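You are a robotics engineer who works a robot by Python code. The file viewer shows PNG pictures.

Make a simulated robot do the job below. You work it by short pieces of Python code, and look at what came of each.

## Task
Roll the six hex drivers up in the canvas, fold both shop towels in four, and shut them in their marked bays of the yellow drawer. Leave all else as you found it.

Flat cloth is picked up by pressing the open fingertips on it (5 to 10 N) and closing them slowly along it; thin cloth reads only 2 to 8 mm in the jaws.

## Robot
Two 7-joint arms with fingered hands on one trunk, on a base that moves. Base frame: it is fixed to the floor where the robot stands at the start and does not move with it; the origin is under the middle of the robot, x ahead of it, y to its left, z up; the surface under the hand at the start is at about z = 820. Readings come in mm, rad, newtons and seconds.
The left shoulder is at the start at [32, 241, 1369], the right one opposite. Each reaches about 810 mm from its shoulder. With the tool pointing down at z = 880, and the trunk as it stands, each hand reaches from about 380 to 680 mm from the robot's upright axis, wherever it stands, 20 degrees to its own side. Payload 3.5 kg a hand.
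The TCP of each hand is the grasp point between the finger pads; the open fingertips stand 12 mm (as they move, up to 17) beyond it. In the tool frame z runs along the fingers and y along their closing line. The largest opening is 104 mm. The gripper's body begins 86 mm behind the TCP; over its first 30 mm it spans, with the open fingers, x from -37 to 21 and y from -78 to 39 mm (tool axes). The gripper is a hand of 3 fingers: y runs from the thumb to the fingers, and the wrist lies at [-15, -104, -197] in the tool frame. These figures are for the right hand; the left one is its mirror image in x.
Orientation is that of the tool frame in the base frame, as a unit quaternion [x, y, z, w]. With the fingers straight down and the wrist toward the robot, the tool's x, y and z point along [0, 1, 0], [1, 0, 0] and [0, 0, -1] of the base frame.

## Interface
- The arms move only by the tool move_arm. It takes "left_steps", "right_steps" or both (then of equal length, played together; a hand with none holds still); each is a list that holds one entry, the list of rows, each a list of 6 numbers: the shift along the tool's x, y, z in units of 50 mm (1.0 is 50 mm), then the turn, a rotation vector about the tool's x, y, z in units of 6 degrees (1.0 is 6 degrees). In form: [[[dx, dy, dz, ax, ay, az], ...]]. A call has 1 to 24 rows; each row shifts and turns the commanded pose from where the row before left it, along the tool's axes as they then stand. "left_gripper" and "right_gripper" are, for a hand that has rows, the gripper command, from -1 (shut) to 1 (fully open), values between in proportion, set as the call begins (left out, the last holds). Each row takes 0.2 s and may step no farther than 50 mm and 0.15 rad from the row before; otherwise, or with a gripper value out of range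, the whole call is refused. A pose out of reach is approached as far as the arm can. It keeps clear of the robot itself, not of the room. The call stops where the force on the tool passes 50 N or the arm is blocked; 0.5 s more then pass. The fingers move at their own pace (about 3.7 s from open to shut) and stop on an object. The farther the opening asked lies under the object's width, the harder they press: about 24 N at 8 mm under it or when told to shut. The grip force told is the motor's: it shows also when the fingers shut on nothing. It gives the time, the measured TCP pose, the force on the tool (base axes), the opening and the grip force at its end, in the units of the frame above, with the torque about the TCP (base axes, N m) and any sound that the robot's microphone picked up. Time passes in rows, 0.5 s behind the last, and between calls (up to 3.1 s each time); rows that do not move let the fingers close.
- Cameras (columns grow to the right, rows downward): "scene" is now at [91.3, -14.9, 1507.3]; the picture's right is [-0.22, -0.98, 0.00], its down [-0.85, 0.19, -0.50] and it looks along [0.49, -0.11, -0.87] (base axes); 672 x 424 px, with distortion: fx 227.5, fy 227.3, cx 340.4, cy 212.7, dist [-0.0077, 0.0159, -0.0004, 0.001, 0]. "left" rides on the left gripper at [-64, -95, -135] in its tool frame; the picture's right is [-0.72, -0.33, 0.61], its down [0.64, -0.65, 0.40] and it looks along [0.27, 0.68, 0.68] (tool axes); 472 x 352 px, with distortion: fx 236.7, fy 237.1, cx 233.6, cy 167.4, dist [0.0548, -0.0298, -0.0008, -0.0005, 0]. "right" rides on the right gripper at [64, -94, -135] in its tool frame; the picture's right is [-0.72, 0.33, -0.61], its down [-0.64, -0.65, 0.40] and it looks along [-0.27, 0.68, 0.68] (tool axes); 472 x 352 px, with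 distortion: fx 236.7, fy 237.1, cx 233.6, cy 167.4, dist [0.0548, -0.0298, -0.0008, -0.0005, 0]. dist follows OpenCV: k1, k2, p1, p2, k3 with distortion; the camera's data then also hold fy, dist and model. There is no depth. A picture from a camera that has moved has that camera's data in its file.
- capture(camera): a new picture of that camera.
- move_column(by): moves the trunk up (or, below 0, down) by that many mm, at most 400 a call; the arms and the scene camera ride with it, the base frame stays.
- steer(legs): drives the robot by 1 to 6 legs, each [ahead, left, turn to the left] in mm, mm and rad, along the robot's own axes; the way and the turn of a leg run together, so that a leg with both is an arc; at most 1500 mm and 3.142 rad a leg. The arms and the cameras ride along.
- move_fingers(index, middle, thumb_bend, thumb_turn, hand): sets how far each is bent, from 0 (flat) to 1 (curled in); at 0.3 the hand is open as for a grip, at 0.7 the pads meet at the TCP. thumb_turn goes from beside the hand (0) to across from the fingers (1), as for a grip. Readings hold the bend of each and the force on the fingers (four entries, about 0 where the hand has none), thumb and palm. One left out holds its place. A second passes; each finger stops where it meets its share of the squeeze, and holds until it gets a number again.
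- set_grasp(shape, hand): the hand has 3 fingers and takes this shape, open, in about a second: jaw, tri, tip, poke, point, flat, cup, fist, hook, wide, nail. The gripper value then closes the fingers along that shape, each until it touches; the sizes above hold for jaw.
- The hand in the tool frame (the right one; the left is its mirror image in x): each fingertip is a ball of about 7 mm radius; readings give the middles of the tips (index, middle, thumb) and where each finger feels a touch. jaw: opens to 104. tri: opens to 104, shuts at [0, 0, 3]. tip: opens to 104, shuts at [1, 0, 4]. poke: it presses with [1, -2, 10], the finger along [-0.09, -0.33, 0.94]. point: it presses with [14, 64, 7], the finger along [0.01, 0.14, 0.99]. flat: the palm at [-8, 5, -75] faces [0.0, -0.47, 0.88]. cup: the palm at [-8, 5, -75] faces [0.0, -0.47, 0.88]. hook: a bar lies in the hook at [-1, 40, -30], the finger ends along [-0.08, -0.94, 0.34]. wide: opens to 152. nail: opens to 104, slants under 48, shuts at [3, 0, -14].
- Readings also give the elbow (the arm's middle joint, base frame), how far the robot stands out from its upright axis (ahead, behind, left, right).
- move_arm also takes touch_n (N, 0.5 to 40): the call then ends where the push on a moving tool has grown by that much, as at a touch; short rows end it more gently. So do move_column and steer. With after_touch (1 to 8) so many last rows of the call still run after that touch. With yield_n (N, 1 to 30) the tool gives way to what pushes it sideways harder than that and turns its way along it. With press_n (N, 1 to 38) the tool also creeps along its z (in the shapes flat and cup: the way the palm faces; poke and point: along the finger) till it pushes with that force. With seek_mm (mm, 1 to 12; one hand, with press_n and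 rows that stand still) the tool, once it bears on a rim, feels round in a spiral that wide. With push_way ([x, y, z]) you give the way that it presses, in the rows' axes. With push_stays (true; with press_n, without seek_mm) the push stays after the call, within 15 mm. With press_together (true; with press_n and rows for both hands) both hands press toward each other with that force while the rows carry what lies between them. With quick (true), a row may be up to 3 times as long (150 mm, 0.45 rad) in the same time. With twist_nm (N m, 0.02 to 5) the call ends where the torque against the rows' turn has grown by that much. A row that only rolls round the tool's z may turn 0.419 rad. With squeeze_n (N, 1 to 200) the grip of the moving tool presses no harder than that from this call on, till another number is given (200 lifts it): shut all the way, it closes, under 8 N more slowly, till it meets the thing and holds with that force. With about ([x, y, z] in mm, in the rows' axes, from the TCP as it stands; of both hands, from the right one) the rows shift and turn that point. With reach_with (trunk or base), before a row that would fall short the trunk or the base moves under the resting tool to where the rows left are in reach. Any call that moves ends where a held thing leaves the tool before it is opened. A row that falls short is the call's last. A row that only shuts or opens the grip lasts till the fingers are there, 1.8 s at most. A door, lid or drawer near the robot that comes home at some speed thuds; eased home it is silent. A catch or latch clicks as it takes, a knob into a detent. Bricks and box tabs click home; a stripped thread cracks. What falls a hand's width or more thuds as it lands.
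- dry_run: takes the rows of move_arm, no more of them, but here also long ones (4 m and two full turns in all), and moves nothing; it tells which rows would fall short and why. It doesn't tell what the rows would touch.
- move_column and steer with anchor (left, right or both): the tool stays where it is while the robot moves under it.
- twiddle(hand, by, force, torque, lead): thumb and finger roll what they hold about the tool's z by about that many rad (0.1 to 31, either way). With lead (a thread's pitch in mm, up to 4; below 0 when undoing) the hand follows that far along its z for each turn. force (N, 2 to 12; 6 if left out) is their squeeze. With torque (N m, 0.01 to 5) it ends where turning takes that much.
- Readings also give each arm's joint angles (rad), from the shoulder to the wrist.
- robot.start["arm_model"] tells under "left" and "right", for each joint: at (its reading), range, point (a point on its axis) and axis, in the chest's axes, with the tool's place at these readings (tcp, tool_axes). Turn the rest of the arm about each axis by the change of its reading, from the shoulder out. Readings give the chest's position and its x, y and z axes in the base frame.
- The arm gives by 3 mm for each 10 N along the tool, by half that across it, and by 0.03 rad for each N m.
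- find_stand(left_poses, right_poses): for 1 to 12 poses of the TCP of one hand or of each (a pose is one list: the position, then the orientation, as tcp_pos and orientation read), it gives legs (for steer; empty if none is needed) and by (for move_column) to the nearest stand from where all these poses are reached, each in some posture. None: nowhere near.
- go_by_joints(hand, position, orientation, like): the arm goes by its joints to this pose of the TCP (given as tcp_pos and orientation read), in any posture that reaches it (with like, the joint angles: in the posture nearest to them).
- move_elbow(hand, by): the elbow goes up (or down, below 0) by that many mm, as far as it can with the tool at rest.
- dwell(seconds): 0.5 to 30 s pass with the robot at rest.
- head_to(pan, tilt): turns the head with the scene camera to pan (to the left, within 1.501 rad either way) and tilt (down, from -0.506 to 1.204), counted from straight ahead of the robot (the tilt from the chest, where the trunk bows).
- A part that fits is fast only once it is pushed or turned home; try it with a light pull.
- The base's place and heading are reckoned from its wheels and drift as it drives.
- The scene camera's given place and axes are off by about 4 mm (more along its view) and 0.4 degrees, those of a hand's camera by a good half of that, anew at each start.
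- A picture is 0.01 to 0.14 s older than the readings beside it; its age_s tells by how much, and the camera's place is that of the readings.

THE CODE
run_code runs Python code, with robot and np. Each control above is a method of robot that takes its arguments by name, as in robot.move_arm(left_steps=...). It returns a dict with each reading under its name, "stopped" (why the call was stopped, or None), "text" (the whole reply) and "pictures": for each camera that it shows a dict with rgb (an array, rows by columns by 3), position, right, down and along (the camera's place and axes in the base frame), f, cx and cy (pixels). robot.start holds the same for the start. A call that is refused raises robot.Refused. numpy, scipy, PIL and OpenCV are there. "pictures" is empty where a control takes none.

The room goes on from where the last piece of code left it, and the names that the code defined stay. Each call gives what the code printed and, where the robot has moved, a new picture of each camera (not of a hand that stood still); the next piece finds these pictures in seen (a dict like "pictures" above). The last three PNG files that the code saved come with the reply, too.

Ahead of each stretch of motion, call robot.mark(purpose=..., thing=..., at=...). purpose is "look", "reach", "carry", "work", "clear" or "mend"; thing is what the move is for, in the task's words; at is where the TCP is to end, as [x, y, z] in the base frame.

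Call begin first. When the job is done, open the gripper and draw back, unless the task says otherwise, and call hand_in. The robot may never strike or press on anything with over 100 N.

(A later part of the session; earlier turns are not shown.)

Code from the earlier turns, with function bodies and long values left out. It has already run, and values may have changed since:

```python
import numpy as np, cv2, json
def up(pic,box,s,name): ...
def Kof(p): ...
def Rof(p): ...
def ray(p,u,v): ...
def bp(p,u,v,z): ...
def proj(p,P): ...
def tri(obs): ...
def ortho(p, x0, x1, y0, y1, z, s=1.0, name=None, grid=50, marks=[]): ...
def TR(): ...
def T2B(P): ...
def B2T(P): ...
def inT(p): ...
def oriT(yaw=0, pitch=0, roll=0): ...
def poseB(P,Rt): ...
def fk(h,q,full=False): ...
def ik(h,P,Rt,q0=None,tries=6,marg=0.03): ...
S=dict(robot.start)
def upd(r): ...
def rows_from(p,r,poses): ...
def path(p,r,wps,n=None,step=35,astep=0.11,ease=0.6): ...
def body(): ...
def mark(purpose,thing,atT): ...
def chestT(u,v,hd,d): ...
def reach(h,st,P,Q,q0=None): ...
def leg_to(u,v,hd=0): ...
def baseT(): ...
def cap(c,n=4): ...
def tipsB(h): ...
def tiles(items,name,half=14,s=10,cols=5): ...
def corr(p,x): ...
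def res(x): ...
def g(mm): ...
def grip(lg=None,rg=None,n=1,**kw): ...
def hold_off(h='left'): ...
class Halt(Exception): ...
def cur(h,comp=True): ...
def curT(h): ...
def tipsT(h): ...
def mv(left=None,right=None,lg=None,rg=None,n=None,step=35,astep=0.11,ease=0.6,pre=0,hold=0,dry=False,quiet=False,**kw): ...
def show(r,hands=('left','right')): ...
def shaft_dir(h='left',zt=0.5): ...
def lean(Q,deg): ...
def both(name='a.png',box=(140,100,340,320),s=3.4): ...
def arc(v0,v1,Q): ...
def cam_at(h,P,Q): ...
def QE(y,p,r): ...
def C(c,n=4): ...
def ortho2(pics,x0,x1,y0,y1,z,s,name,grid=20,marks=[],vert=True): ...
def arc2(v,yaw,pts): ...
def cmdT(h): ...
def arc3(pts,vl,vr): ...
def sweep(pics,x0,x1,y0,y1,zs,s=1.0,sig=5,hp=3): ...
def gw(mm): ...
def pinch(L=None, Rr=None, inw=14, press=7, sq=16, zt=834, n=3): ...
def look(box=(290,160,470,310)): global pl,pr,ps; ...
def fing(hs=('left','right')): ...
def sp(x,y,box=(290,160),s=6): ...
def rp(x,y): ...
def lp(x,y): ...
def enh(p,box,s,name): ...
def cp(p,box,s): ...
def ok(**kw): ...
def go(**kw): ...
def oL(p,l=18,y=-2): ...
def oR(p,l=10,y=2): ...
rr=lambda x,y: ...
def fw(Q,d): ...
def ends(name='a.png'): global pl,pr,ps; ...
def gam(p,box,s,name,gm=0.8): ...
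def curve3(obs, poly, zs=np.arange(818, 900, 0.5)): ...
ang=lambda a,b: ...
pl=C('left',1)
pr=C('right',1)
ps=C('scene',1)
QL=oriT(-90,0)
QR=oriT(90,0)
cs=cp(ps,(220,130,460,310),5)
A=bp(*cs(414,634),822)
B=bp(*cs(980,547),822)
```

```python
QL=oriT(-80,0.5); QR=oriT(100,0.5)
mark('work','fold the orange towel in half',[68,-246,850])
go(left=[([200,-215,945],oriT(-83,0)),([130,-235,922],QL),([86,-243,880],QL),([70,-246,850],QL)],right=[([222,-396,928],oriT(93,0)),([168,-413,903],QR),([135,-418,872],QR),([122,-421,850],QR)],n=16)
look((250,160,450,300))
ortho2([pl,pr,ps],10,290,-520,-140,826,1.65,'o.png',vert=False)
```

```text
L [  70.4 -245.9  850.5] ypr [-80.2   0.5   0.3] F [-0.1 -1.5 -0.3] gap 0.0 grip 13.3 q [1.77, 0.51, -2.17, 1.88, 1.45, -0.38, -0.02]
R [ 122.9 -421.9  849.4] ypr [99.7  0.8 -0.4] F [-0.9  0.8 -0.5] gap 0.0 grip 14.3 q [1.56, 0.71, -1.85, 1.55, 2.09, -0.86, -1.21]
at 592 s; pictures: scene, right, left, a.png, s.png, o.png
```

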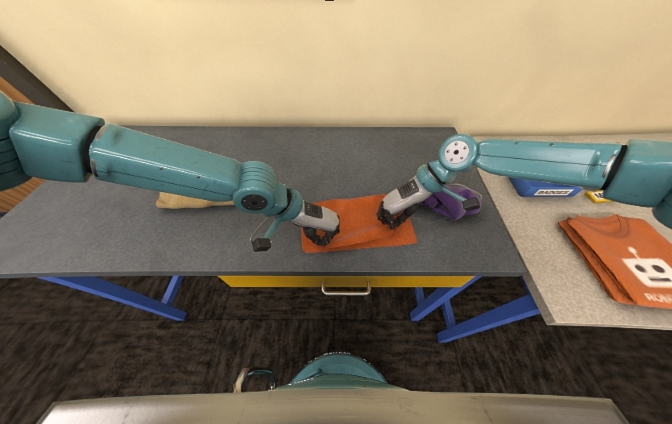

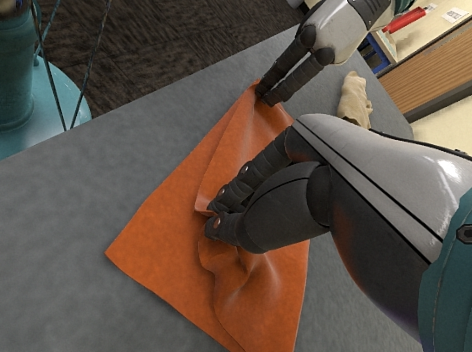

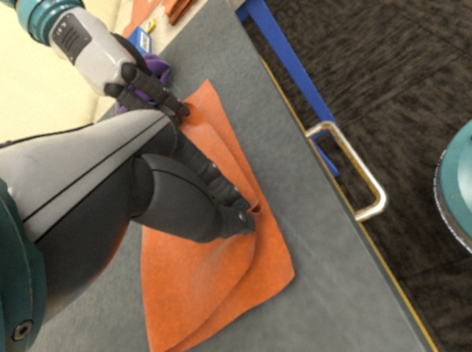

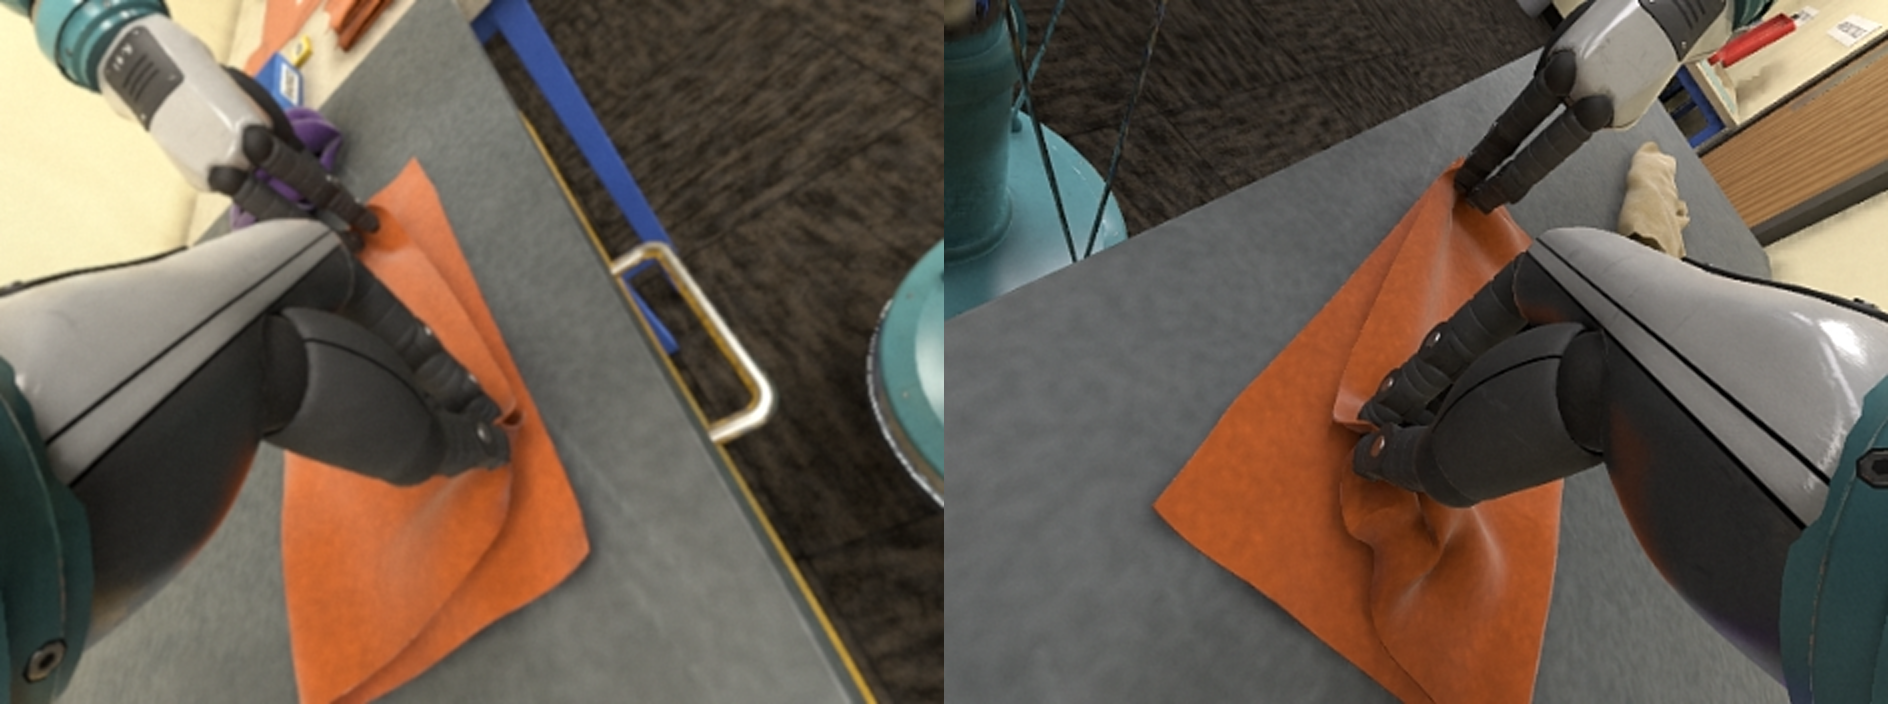

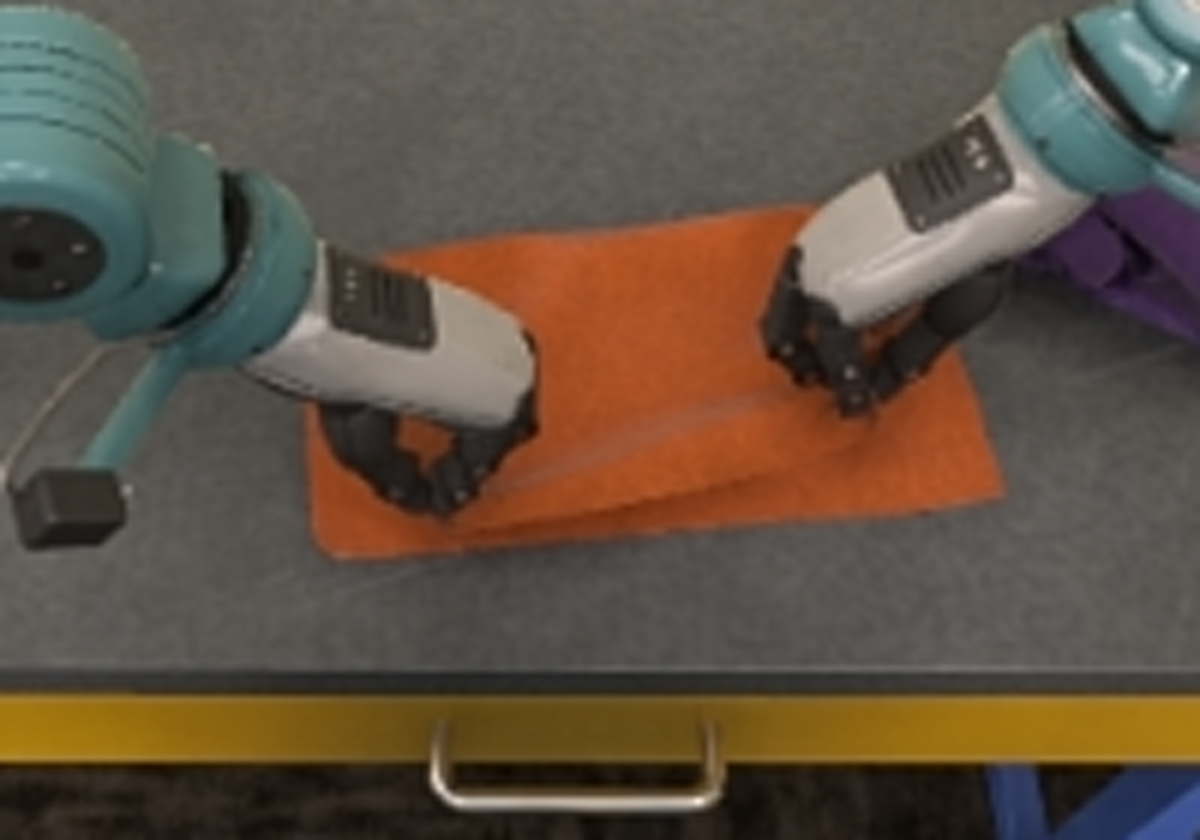

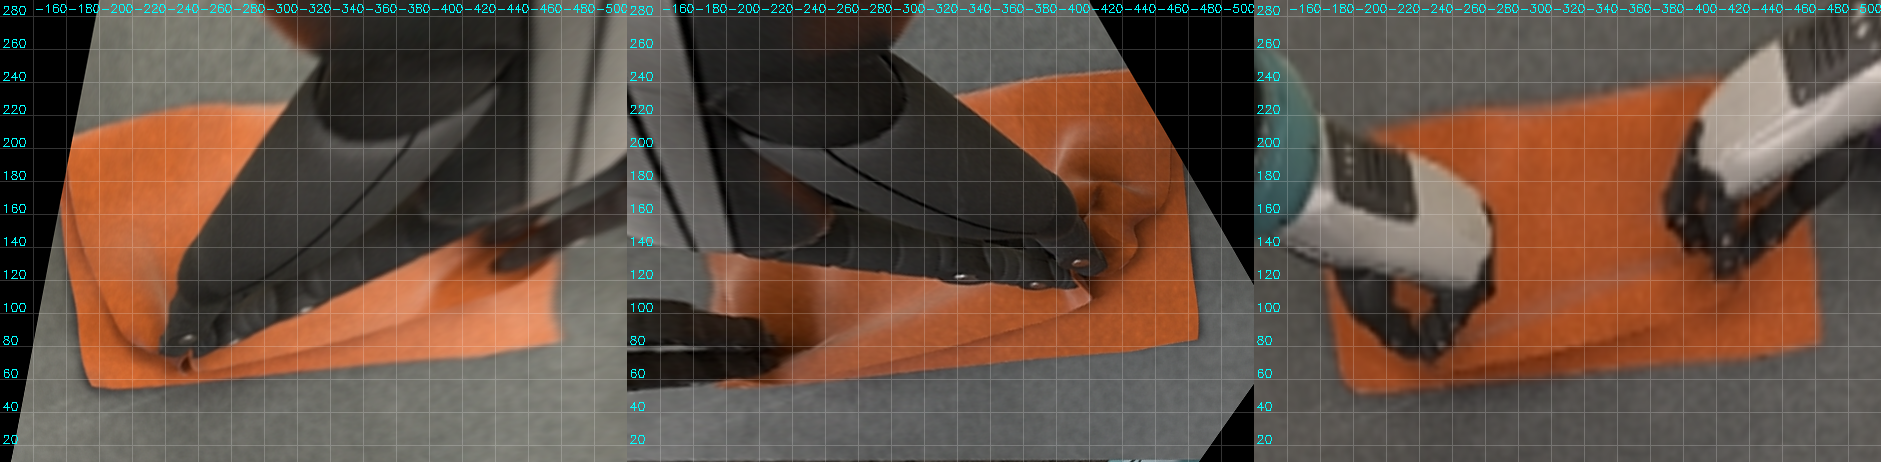

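```python
QL=oriT(-84,0.5); QR=oriT(96,0.5)
mark('work','fold the orange towel in half',[72,-246,838])
go(left=[([72,-246,838],QL)],right=[([112,-426,844],QR),([108,-427,838],QR)],n=4,quiet=True)
mark('clear','orange towel',[70,-225,880])
mv(left=[([70,-229,837],QL)],right=[([110,-444,837],QR)],n=5,ease=0,hold=1,lg=gw(40),rg=gw(40),quiet=True)
go(left=[([72,-222,880],QL)],right=[([112,-450,880],QR)],n=4)
look((250,160,450,300))
ortho2([pl,pr,ps],10,290,-520,-140,826,1.65,'o.png',vert=False)
```

```text
L [  72.2 -221.7  880.5] ypr [-84.    0.3  -0.1] F [-0.1 -0.3 -0.8] gap 40.3 grip 0.0 q [1.8, 0.61, -2.11, 1.91, 1.72, -0.47, -0.35]
R [ 112.1 -449.7  879.2] ypr [95.9  0.2 -0.2] F [-0.5  0.3 -0.8] gap 40.1 grip 0.0 q [1.62, 0.84, -1.85, 1.67, 2.09, -0.86, -1.14]
at 597 s; pictures: scene, right, left, a.png, s.png, o.png
```

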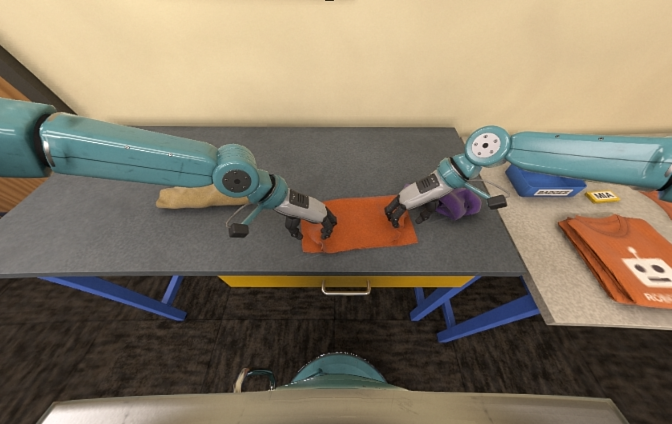

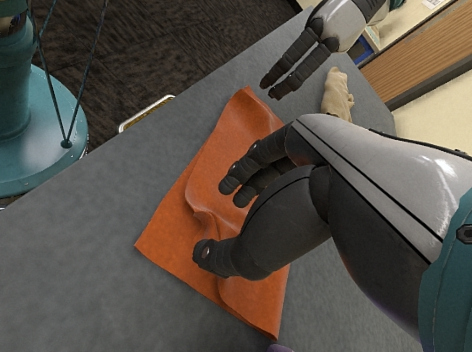

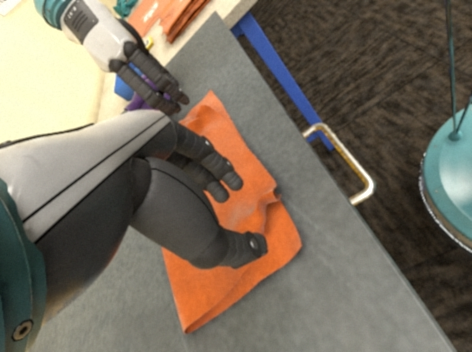

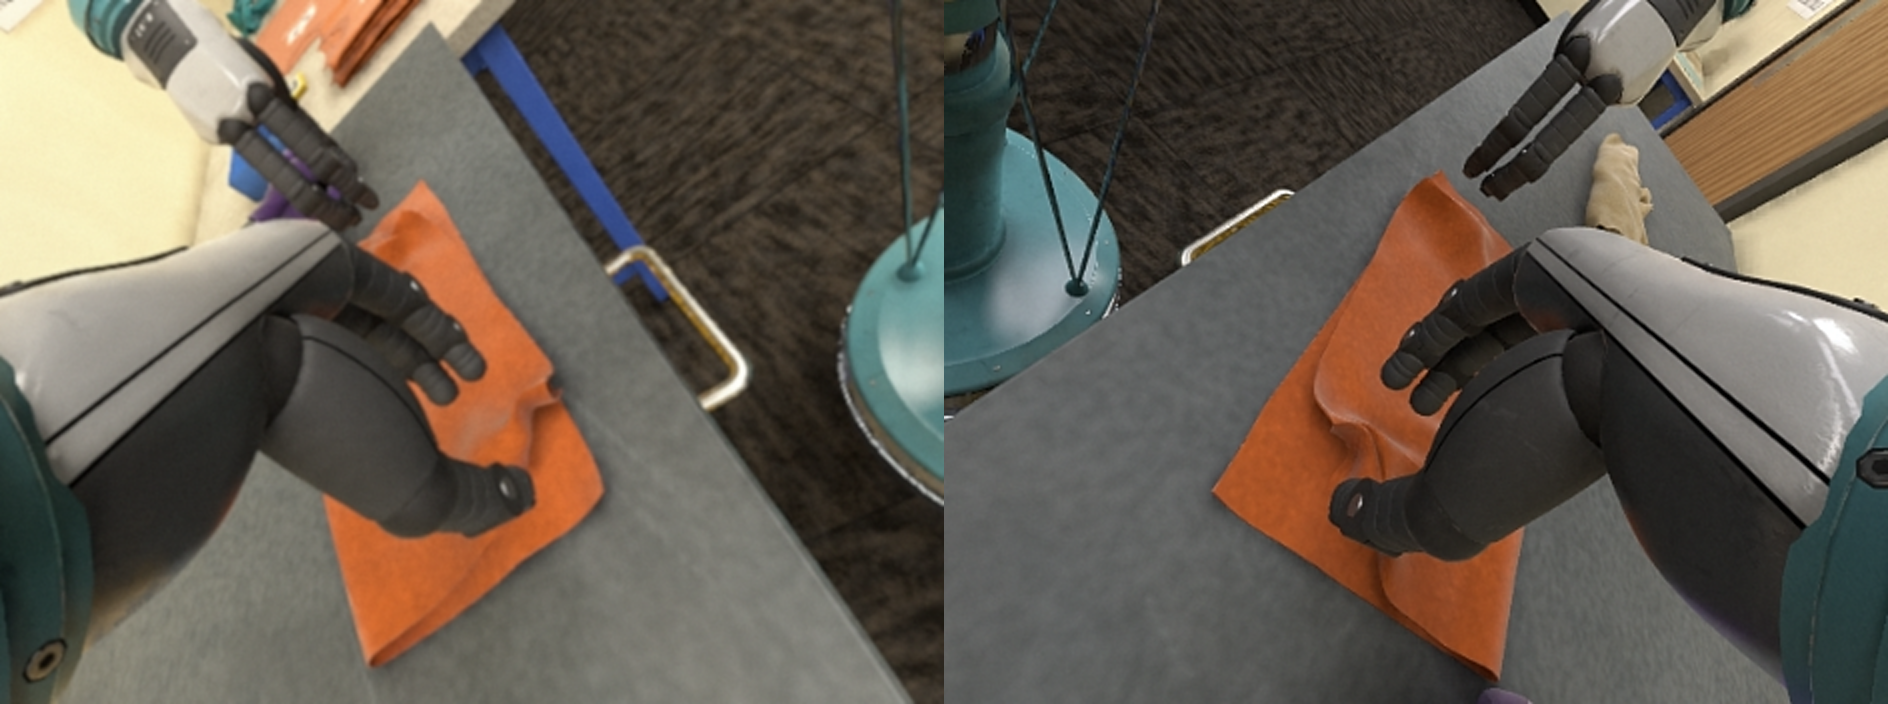

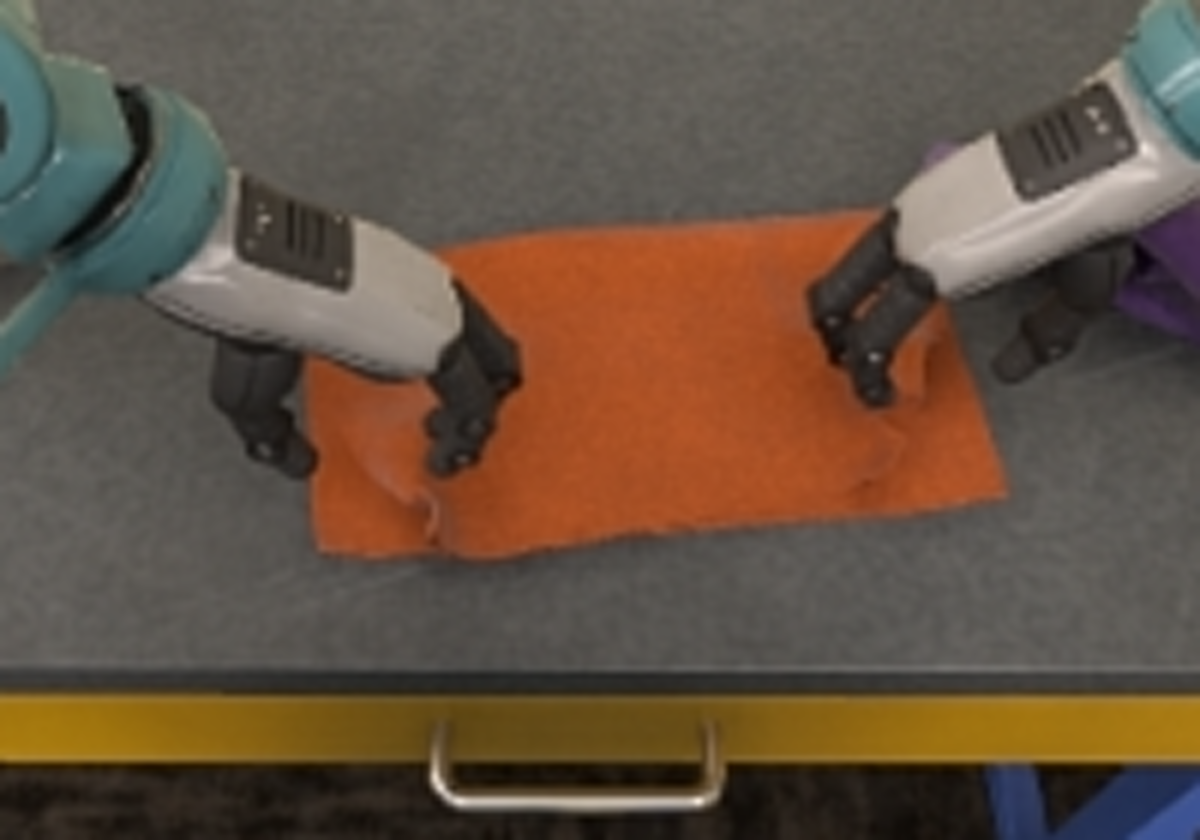

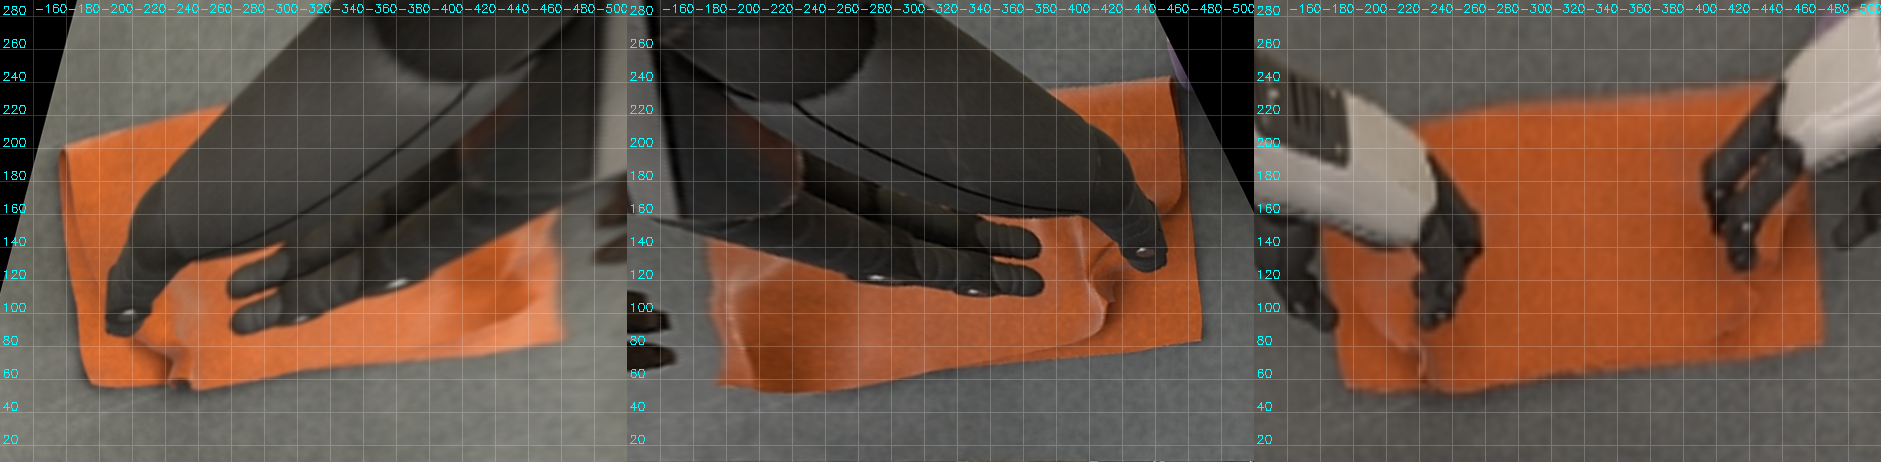

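```python
pl=C('left',4); pr=C('right',4); ps=C('scene',6)
bl=(205,155,315,285); br=(125,170,255,320); bs=(295,205,425,262)
gam(pl,bl,8,'l.png',1.3); gam(pr,br,7,'r.png',1.3); gam(ps,bs,12,'s.png',1.3);
```

```text
at 597 s; pictures: l.png, r.png, s.png
```

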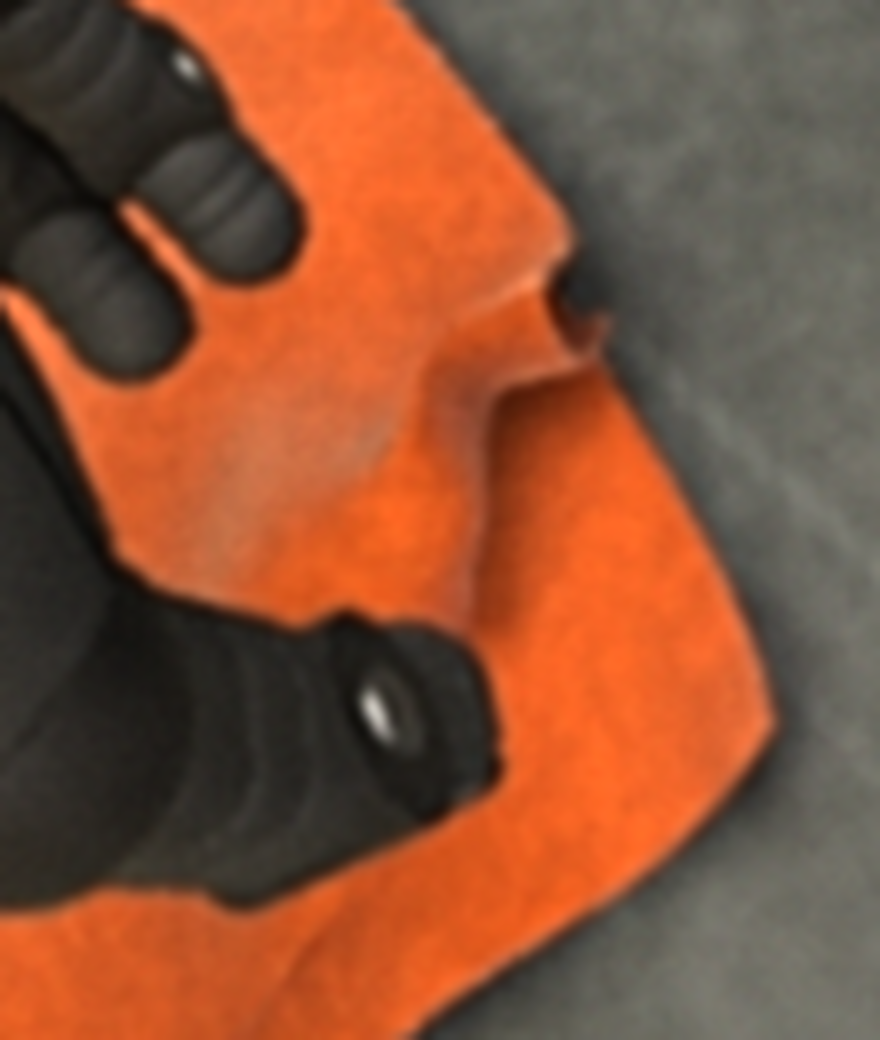

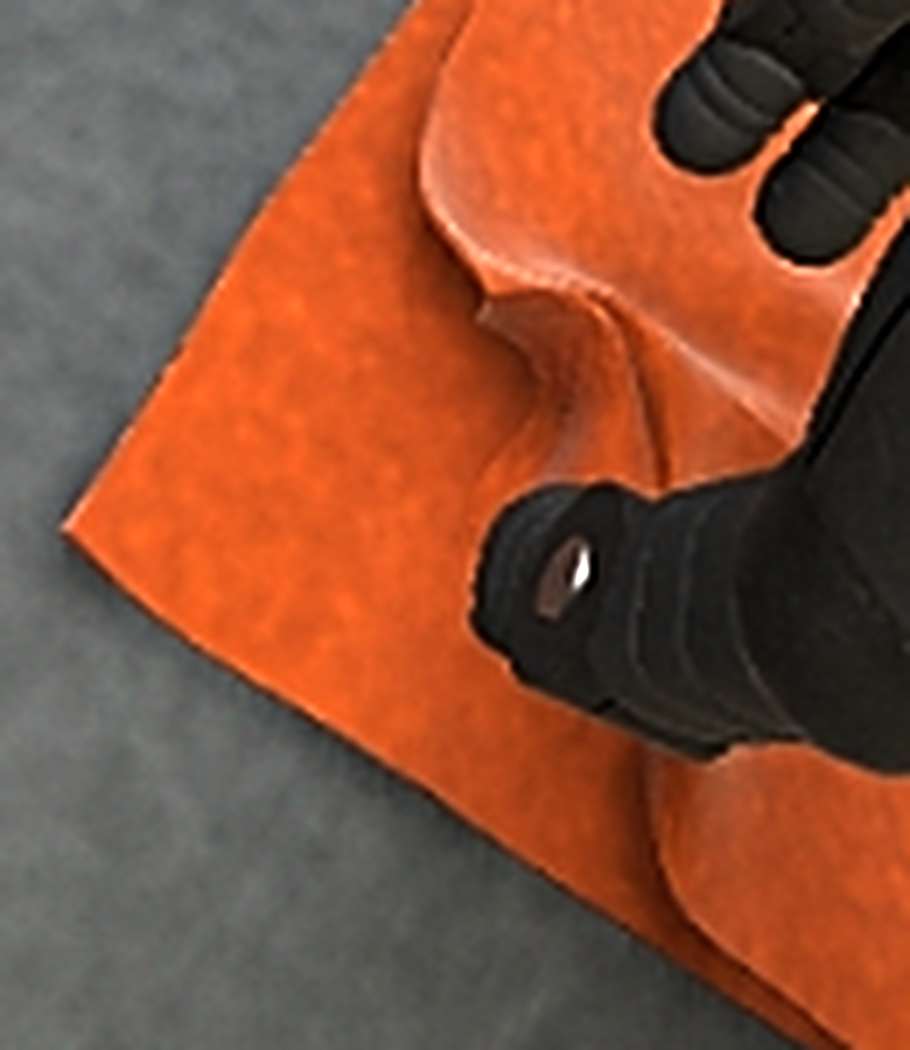

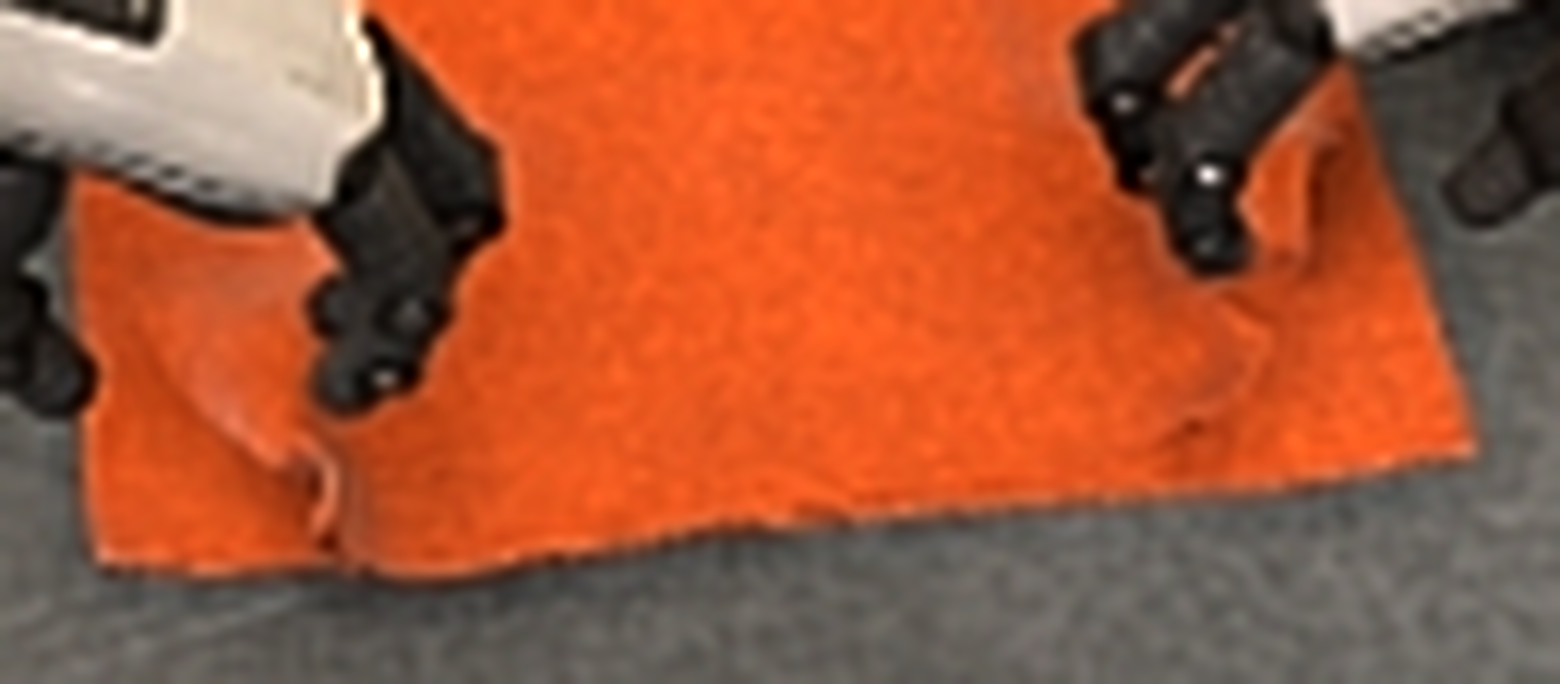

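```python
cs=cp(ps,bs,12); cl=cp(pl,bl,8); cr=cp(pr,br,7)
print('Ltip',tri([cl(608,318),cs(316,535)]))
print('Lcurl',tri([cl(492,398),cs(300,452)]))
print('Larch',tri([cl(575,240),cs(375,572)]))
print('Rtip',tri([cr(480,320),cs(1270,335)]))
print('Rarch',tri([cr(425,190),cs(1195,425)]))
for z in (826,834):
    print(z,'R valley',bp(*cr(610,310),z),bp(*cr(655,450),z),'leg edge',bp(*cr(535,385),z),bp(*cr(480,470),z),'| L valley',bp(*cl(565,335),z),bp(*cl(440,380),z))
print('lower corners',bp(*cl(777,720),823),bp(*cr(63,528),822))
```

```text
Ltip (array([  53.9, -241. ,  835.6]), [[-2.7, 0.3], [-0.3, 1.0]])
Lcurl (array([  69.2, -237.3,  841.1]), [[-3.4, 0.6], [-0.3, 1.2]])
Larch (array([  51.6, -253.6,  830.7]), [[0.8, -0.1], [0.1, -0.3]])
Rtip (array([ 104.4, -442.4,  837. ]), [[-0.7, -0.2], [-0.1, -0.2]])
Rarch (array([  90.1, -426.5,  824.6]), [[-1.4, -0.3], [-0.2, -0.5]])
826 R valley [ 122.6 -420.   826. ] [ 139.3 -431.5  826. ] leg edge [ 119.4 -436.8  826. ] [ 119.5 -451.1  826. ] | L valley [  60.  -246.8  826. ] [  77.3 -251.2  826. ]
834 R valley [ 119.9 -425.5  834. ] [ 135.9 -436.4  834. ] leg edge [ 116.8 -441.6  834. ] [ 116.9 -455.2  834. ] | L valley [  57.4 -241.9  834. ] [  74.  -246.1  834. ]
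lower corners [  57.8 -196.9  823. ] [  84.2 -486.5  822. ]
at 597 s; pictures: none, as the robot has not moved
```

```python
def tcp4(h,i,Q,P): return np.array(P,float)-Q.apply(np.array(S[h+'_fingertips'][i],float))
QL=oriT(-84,-10); QR=oriT(100,-10)
print(S['left_fingertips'],S['right_fingertips'])
mark('work','smooth the corners of the orange towel',[66,-246,836])
a=lambda z:tcp4('left',2,QL,[66,-246,z]); b=lambda z:tcp4('right',2,QR,[113,-434,z])
print(a(833),b(833))
go(left=[(a(858),QL),(a(833.5),QL)],right=[(b(858),QR),(b(833.5),QR)],n=7,quiet=True)
mv(left=[],right=[],n=3,press_n=2.5)
dl=np.array([3,31,0]); dr=np.array([-14,-38,0])
mv(left=[(cmdT('left')+dl,QL)],right=[(cmdT('right')+dr,QR)],n=8,ease=0.2,press_n=2.5)
look((250,160,450,300))
```

```text
[[-6.4, 26.6, 4.5], [10.6, 27.2, 4.6], [0.7, -27.6, 2.3]] [[6.1, 27.3, 4.1], [-11.1, 27.0, 3.8], [-0.1, -28.5, 2.6]]
[  68.1 -272.7  840.1] [ 108.1 -406.8  840.5]
L [  67.7 -272.2  840.1] ypr [-84.  -10.1   0. ] F [-0.5  0.1  2.5] gap 40.1 grip 0.1 q [1.62, 0.55, -2.08, 1.82, 1.68, -0.25, -0.41]
R [ 108.  -407.3  839.5] ypr [100.1  -9.7  -0. ] F [0.1 0.3 1. ] gap 39.7 grip 0.0 q [1.42, 0.75, -1.75, 1.52, 2.25, -0.84, -1.41]
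L [  70.7 -242.3  837.8] ypr [-84.  -10.2   0.2] F [-0.3 -2.1  3.3] gap 40.1 grip 0.1 q [1.55, 0.65, -2.0, 1.83, 1.78, -0.32, -0.61]
R [  94.5 -442.8  838.5] ypr [100.2 -10.1  -0.4] F [1.  3.4 6.2] gap 40.1 grip 0.1 q [1.39, 0.86, -1.72, 1.57, 2.26, -0.88, -1.47]
at 602 s; pictures: scene, right, left, a.png, s.png
```

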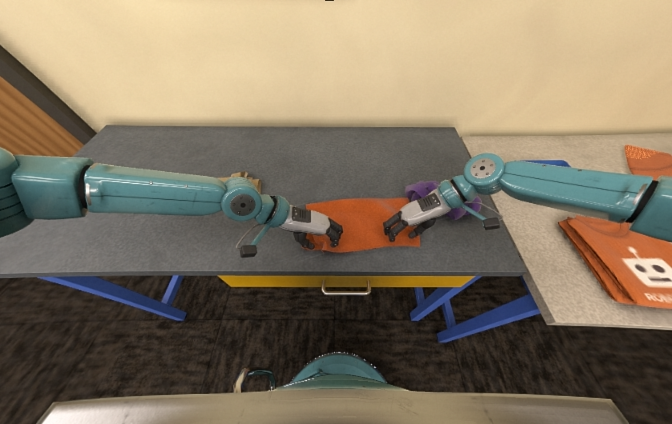

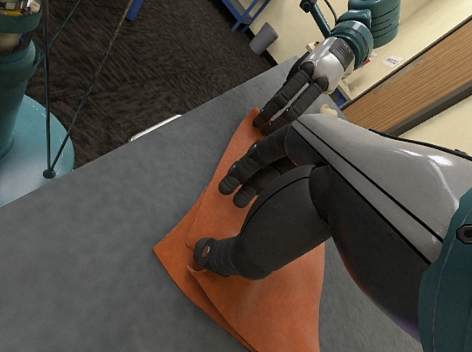

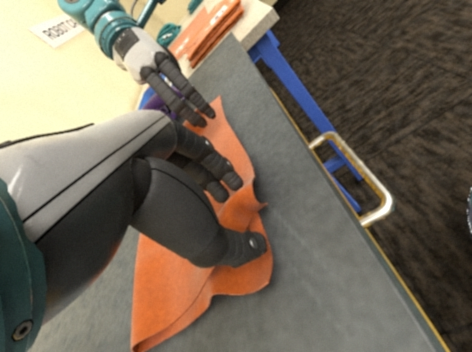

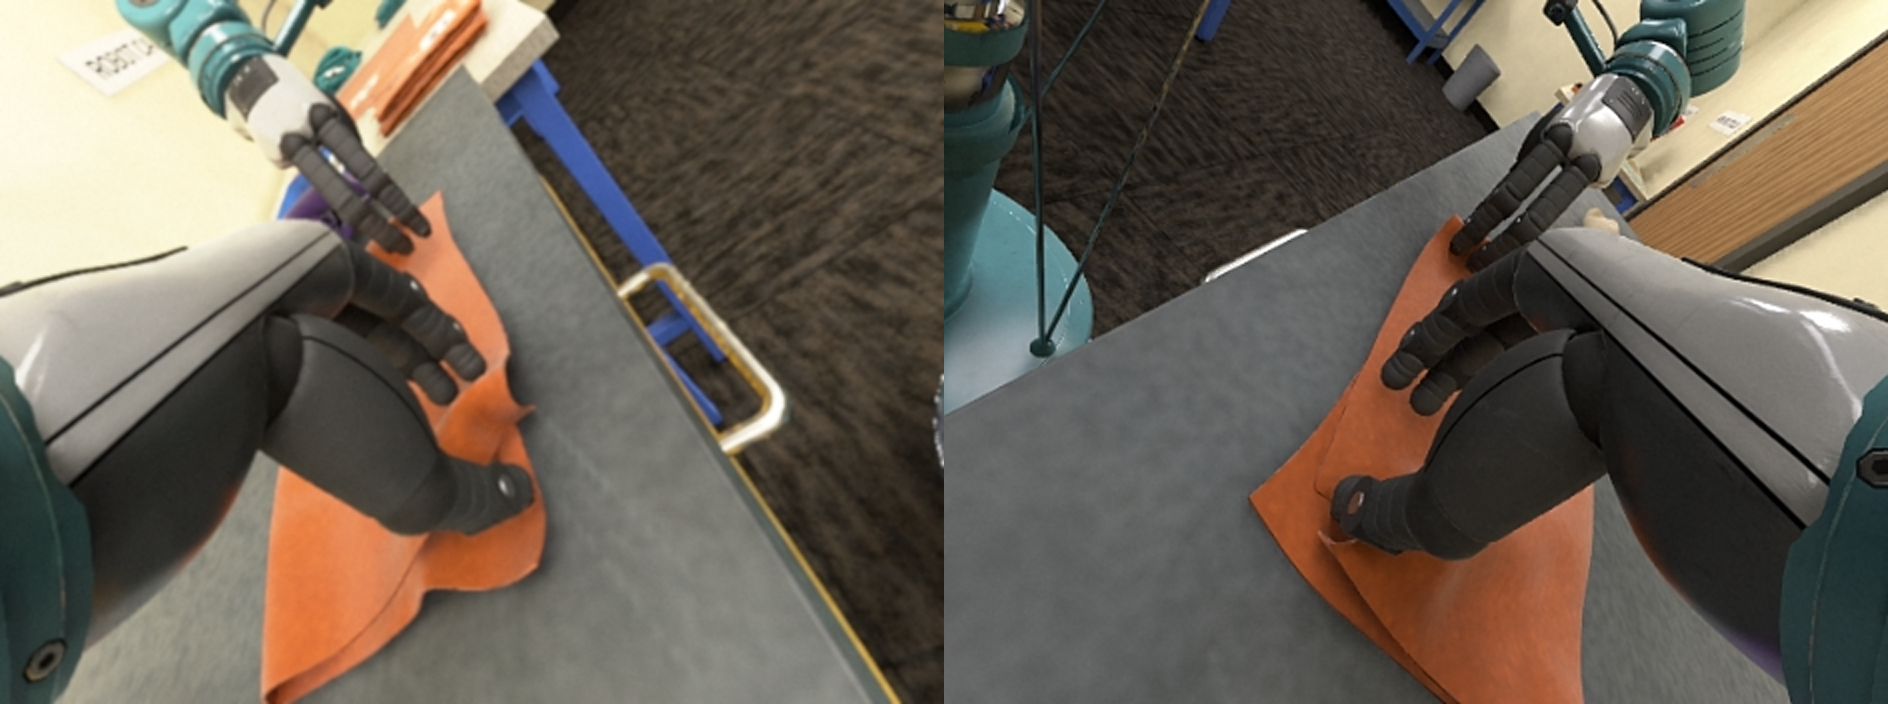

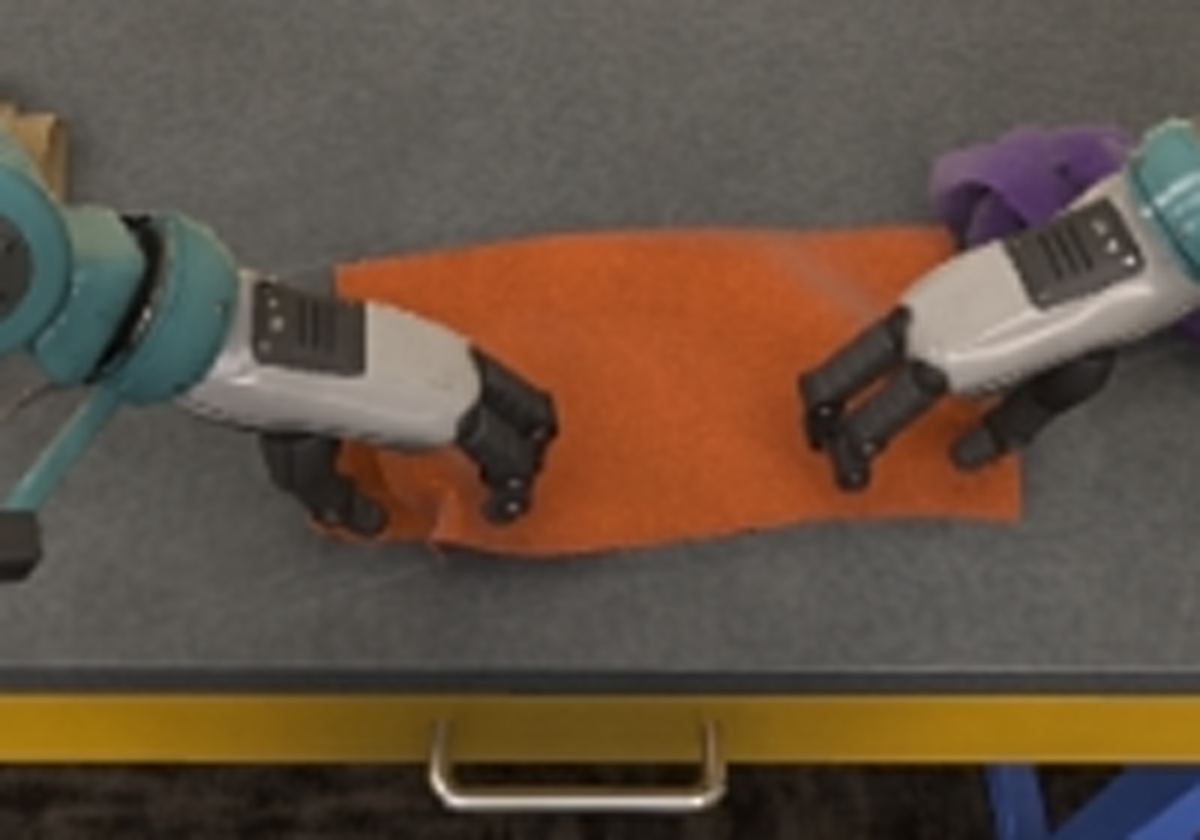

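```python
QL=oriT(-84,0.5)
mark('mend','left corner of the orange towel',[68,-243,866])
go(left=[([70,-242,856],oriT(-84,-6)),([72,-243,868],QL)],right=[([96,-442,856],QR),([110,-440,885],oriT(96,-4))],lg=gw(24),n=5,quiet=True)
pl=C('left',4); pr=C('right',3); ps=C('scene',5)
bl=(205,155,315,285); bs=(295,190,425,262)
gam(pl,bl,8,'l.png',1.3); gam(ps,bs,11,'s.png',1.3)
ortho2([pl,pr,ps],10,290,-520,-140,826,1.65,'o.png',vert=False)
```

```text
at 604 s; pictures: scene, right, left, l.png, s.png, o.png
```

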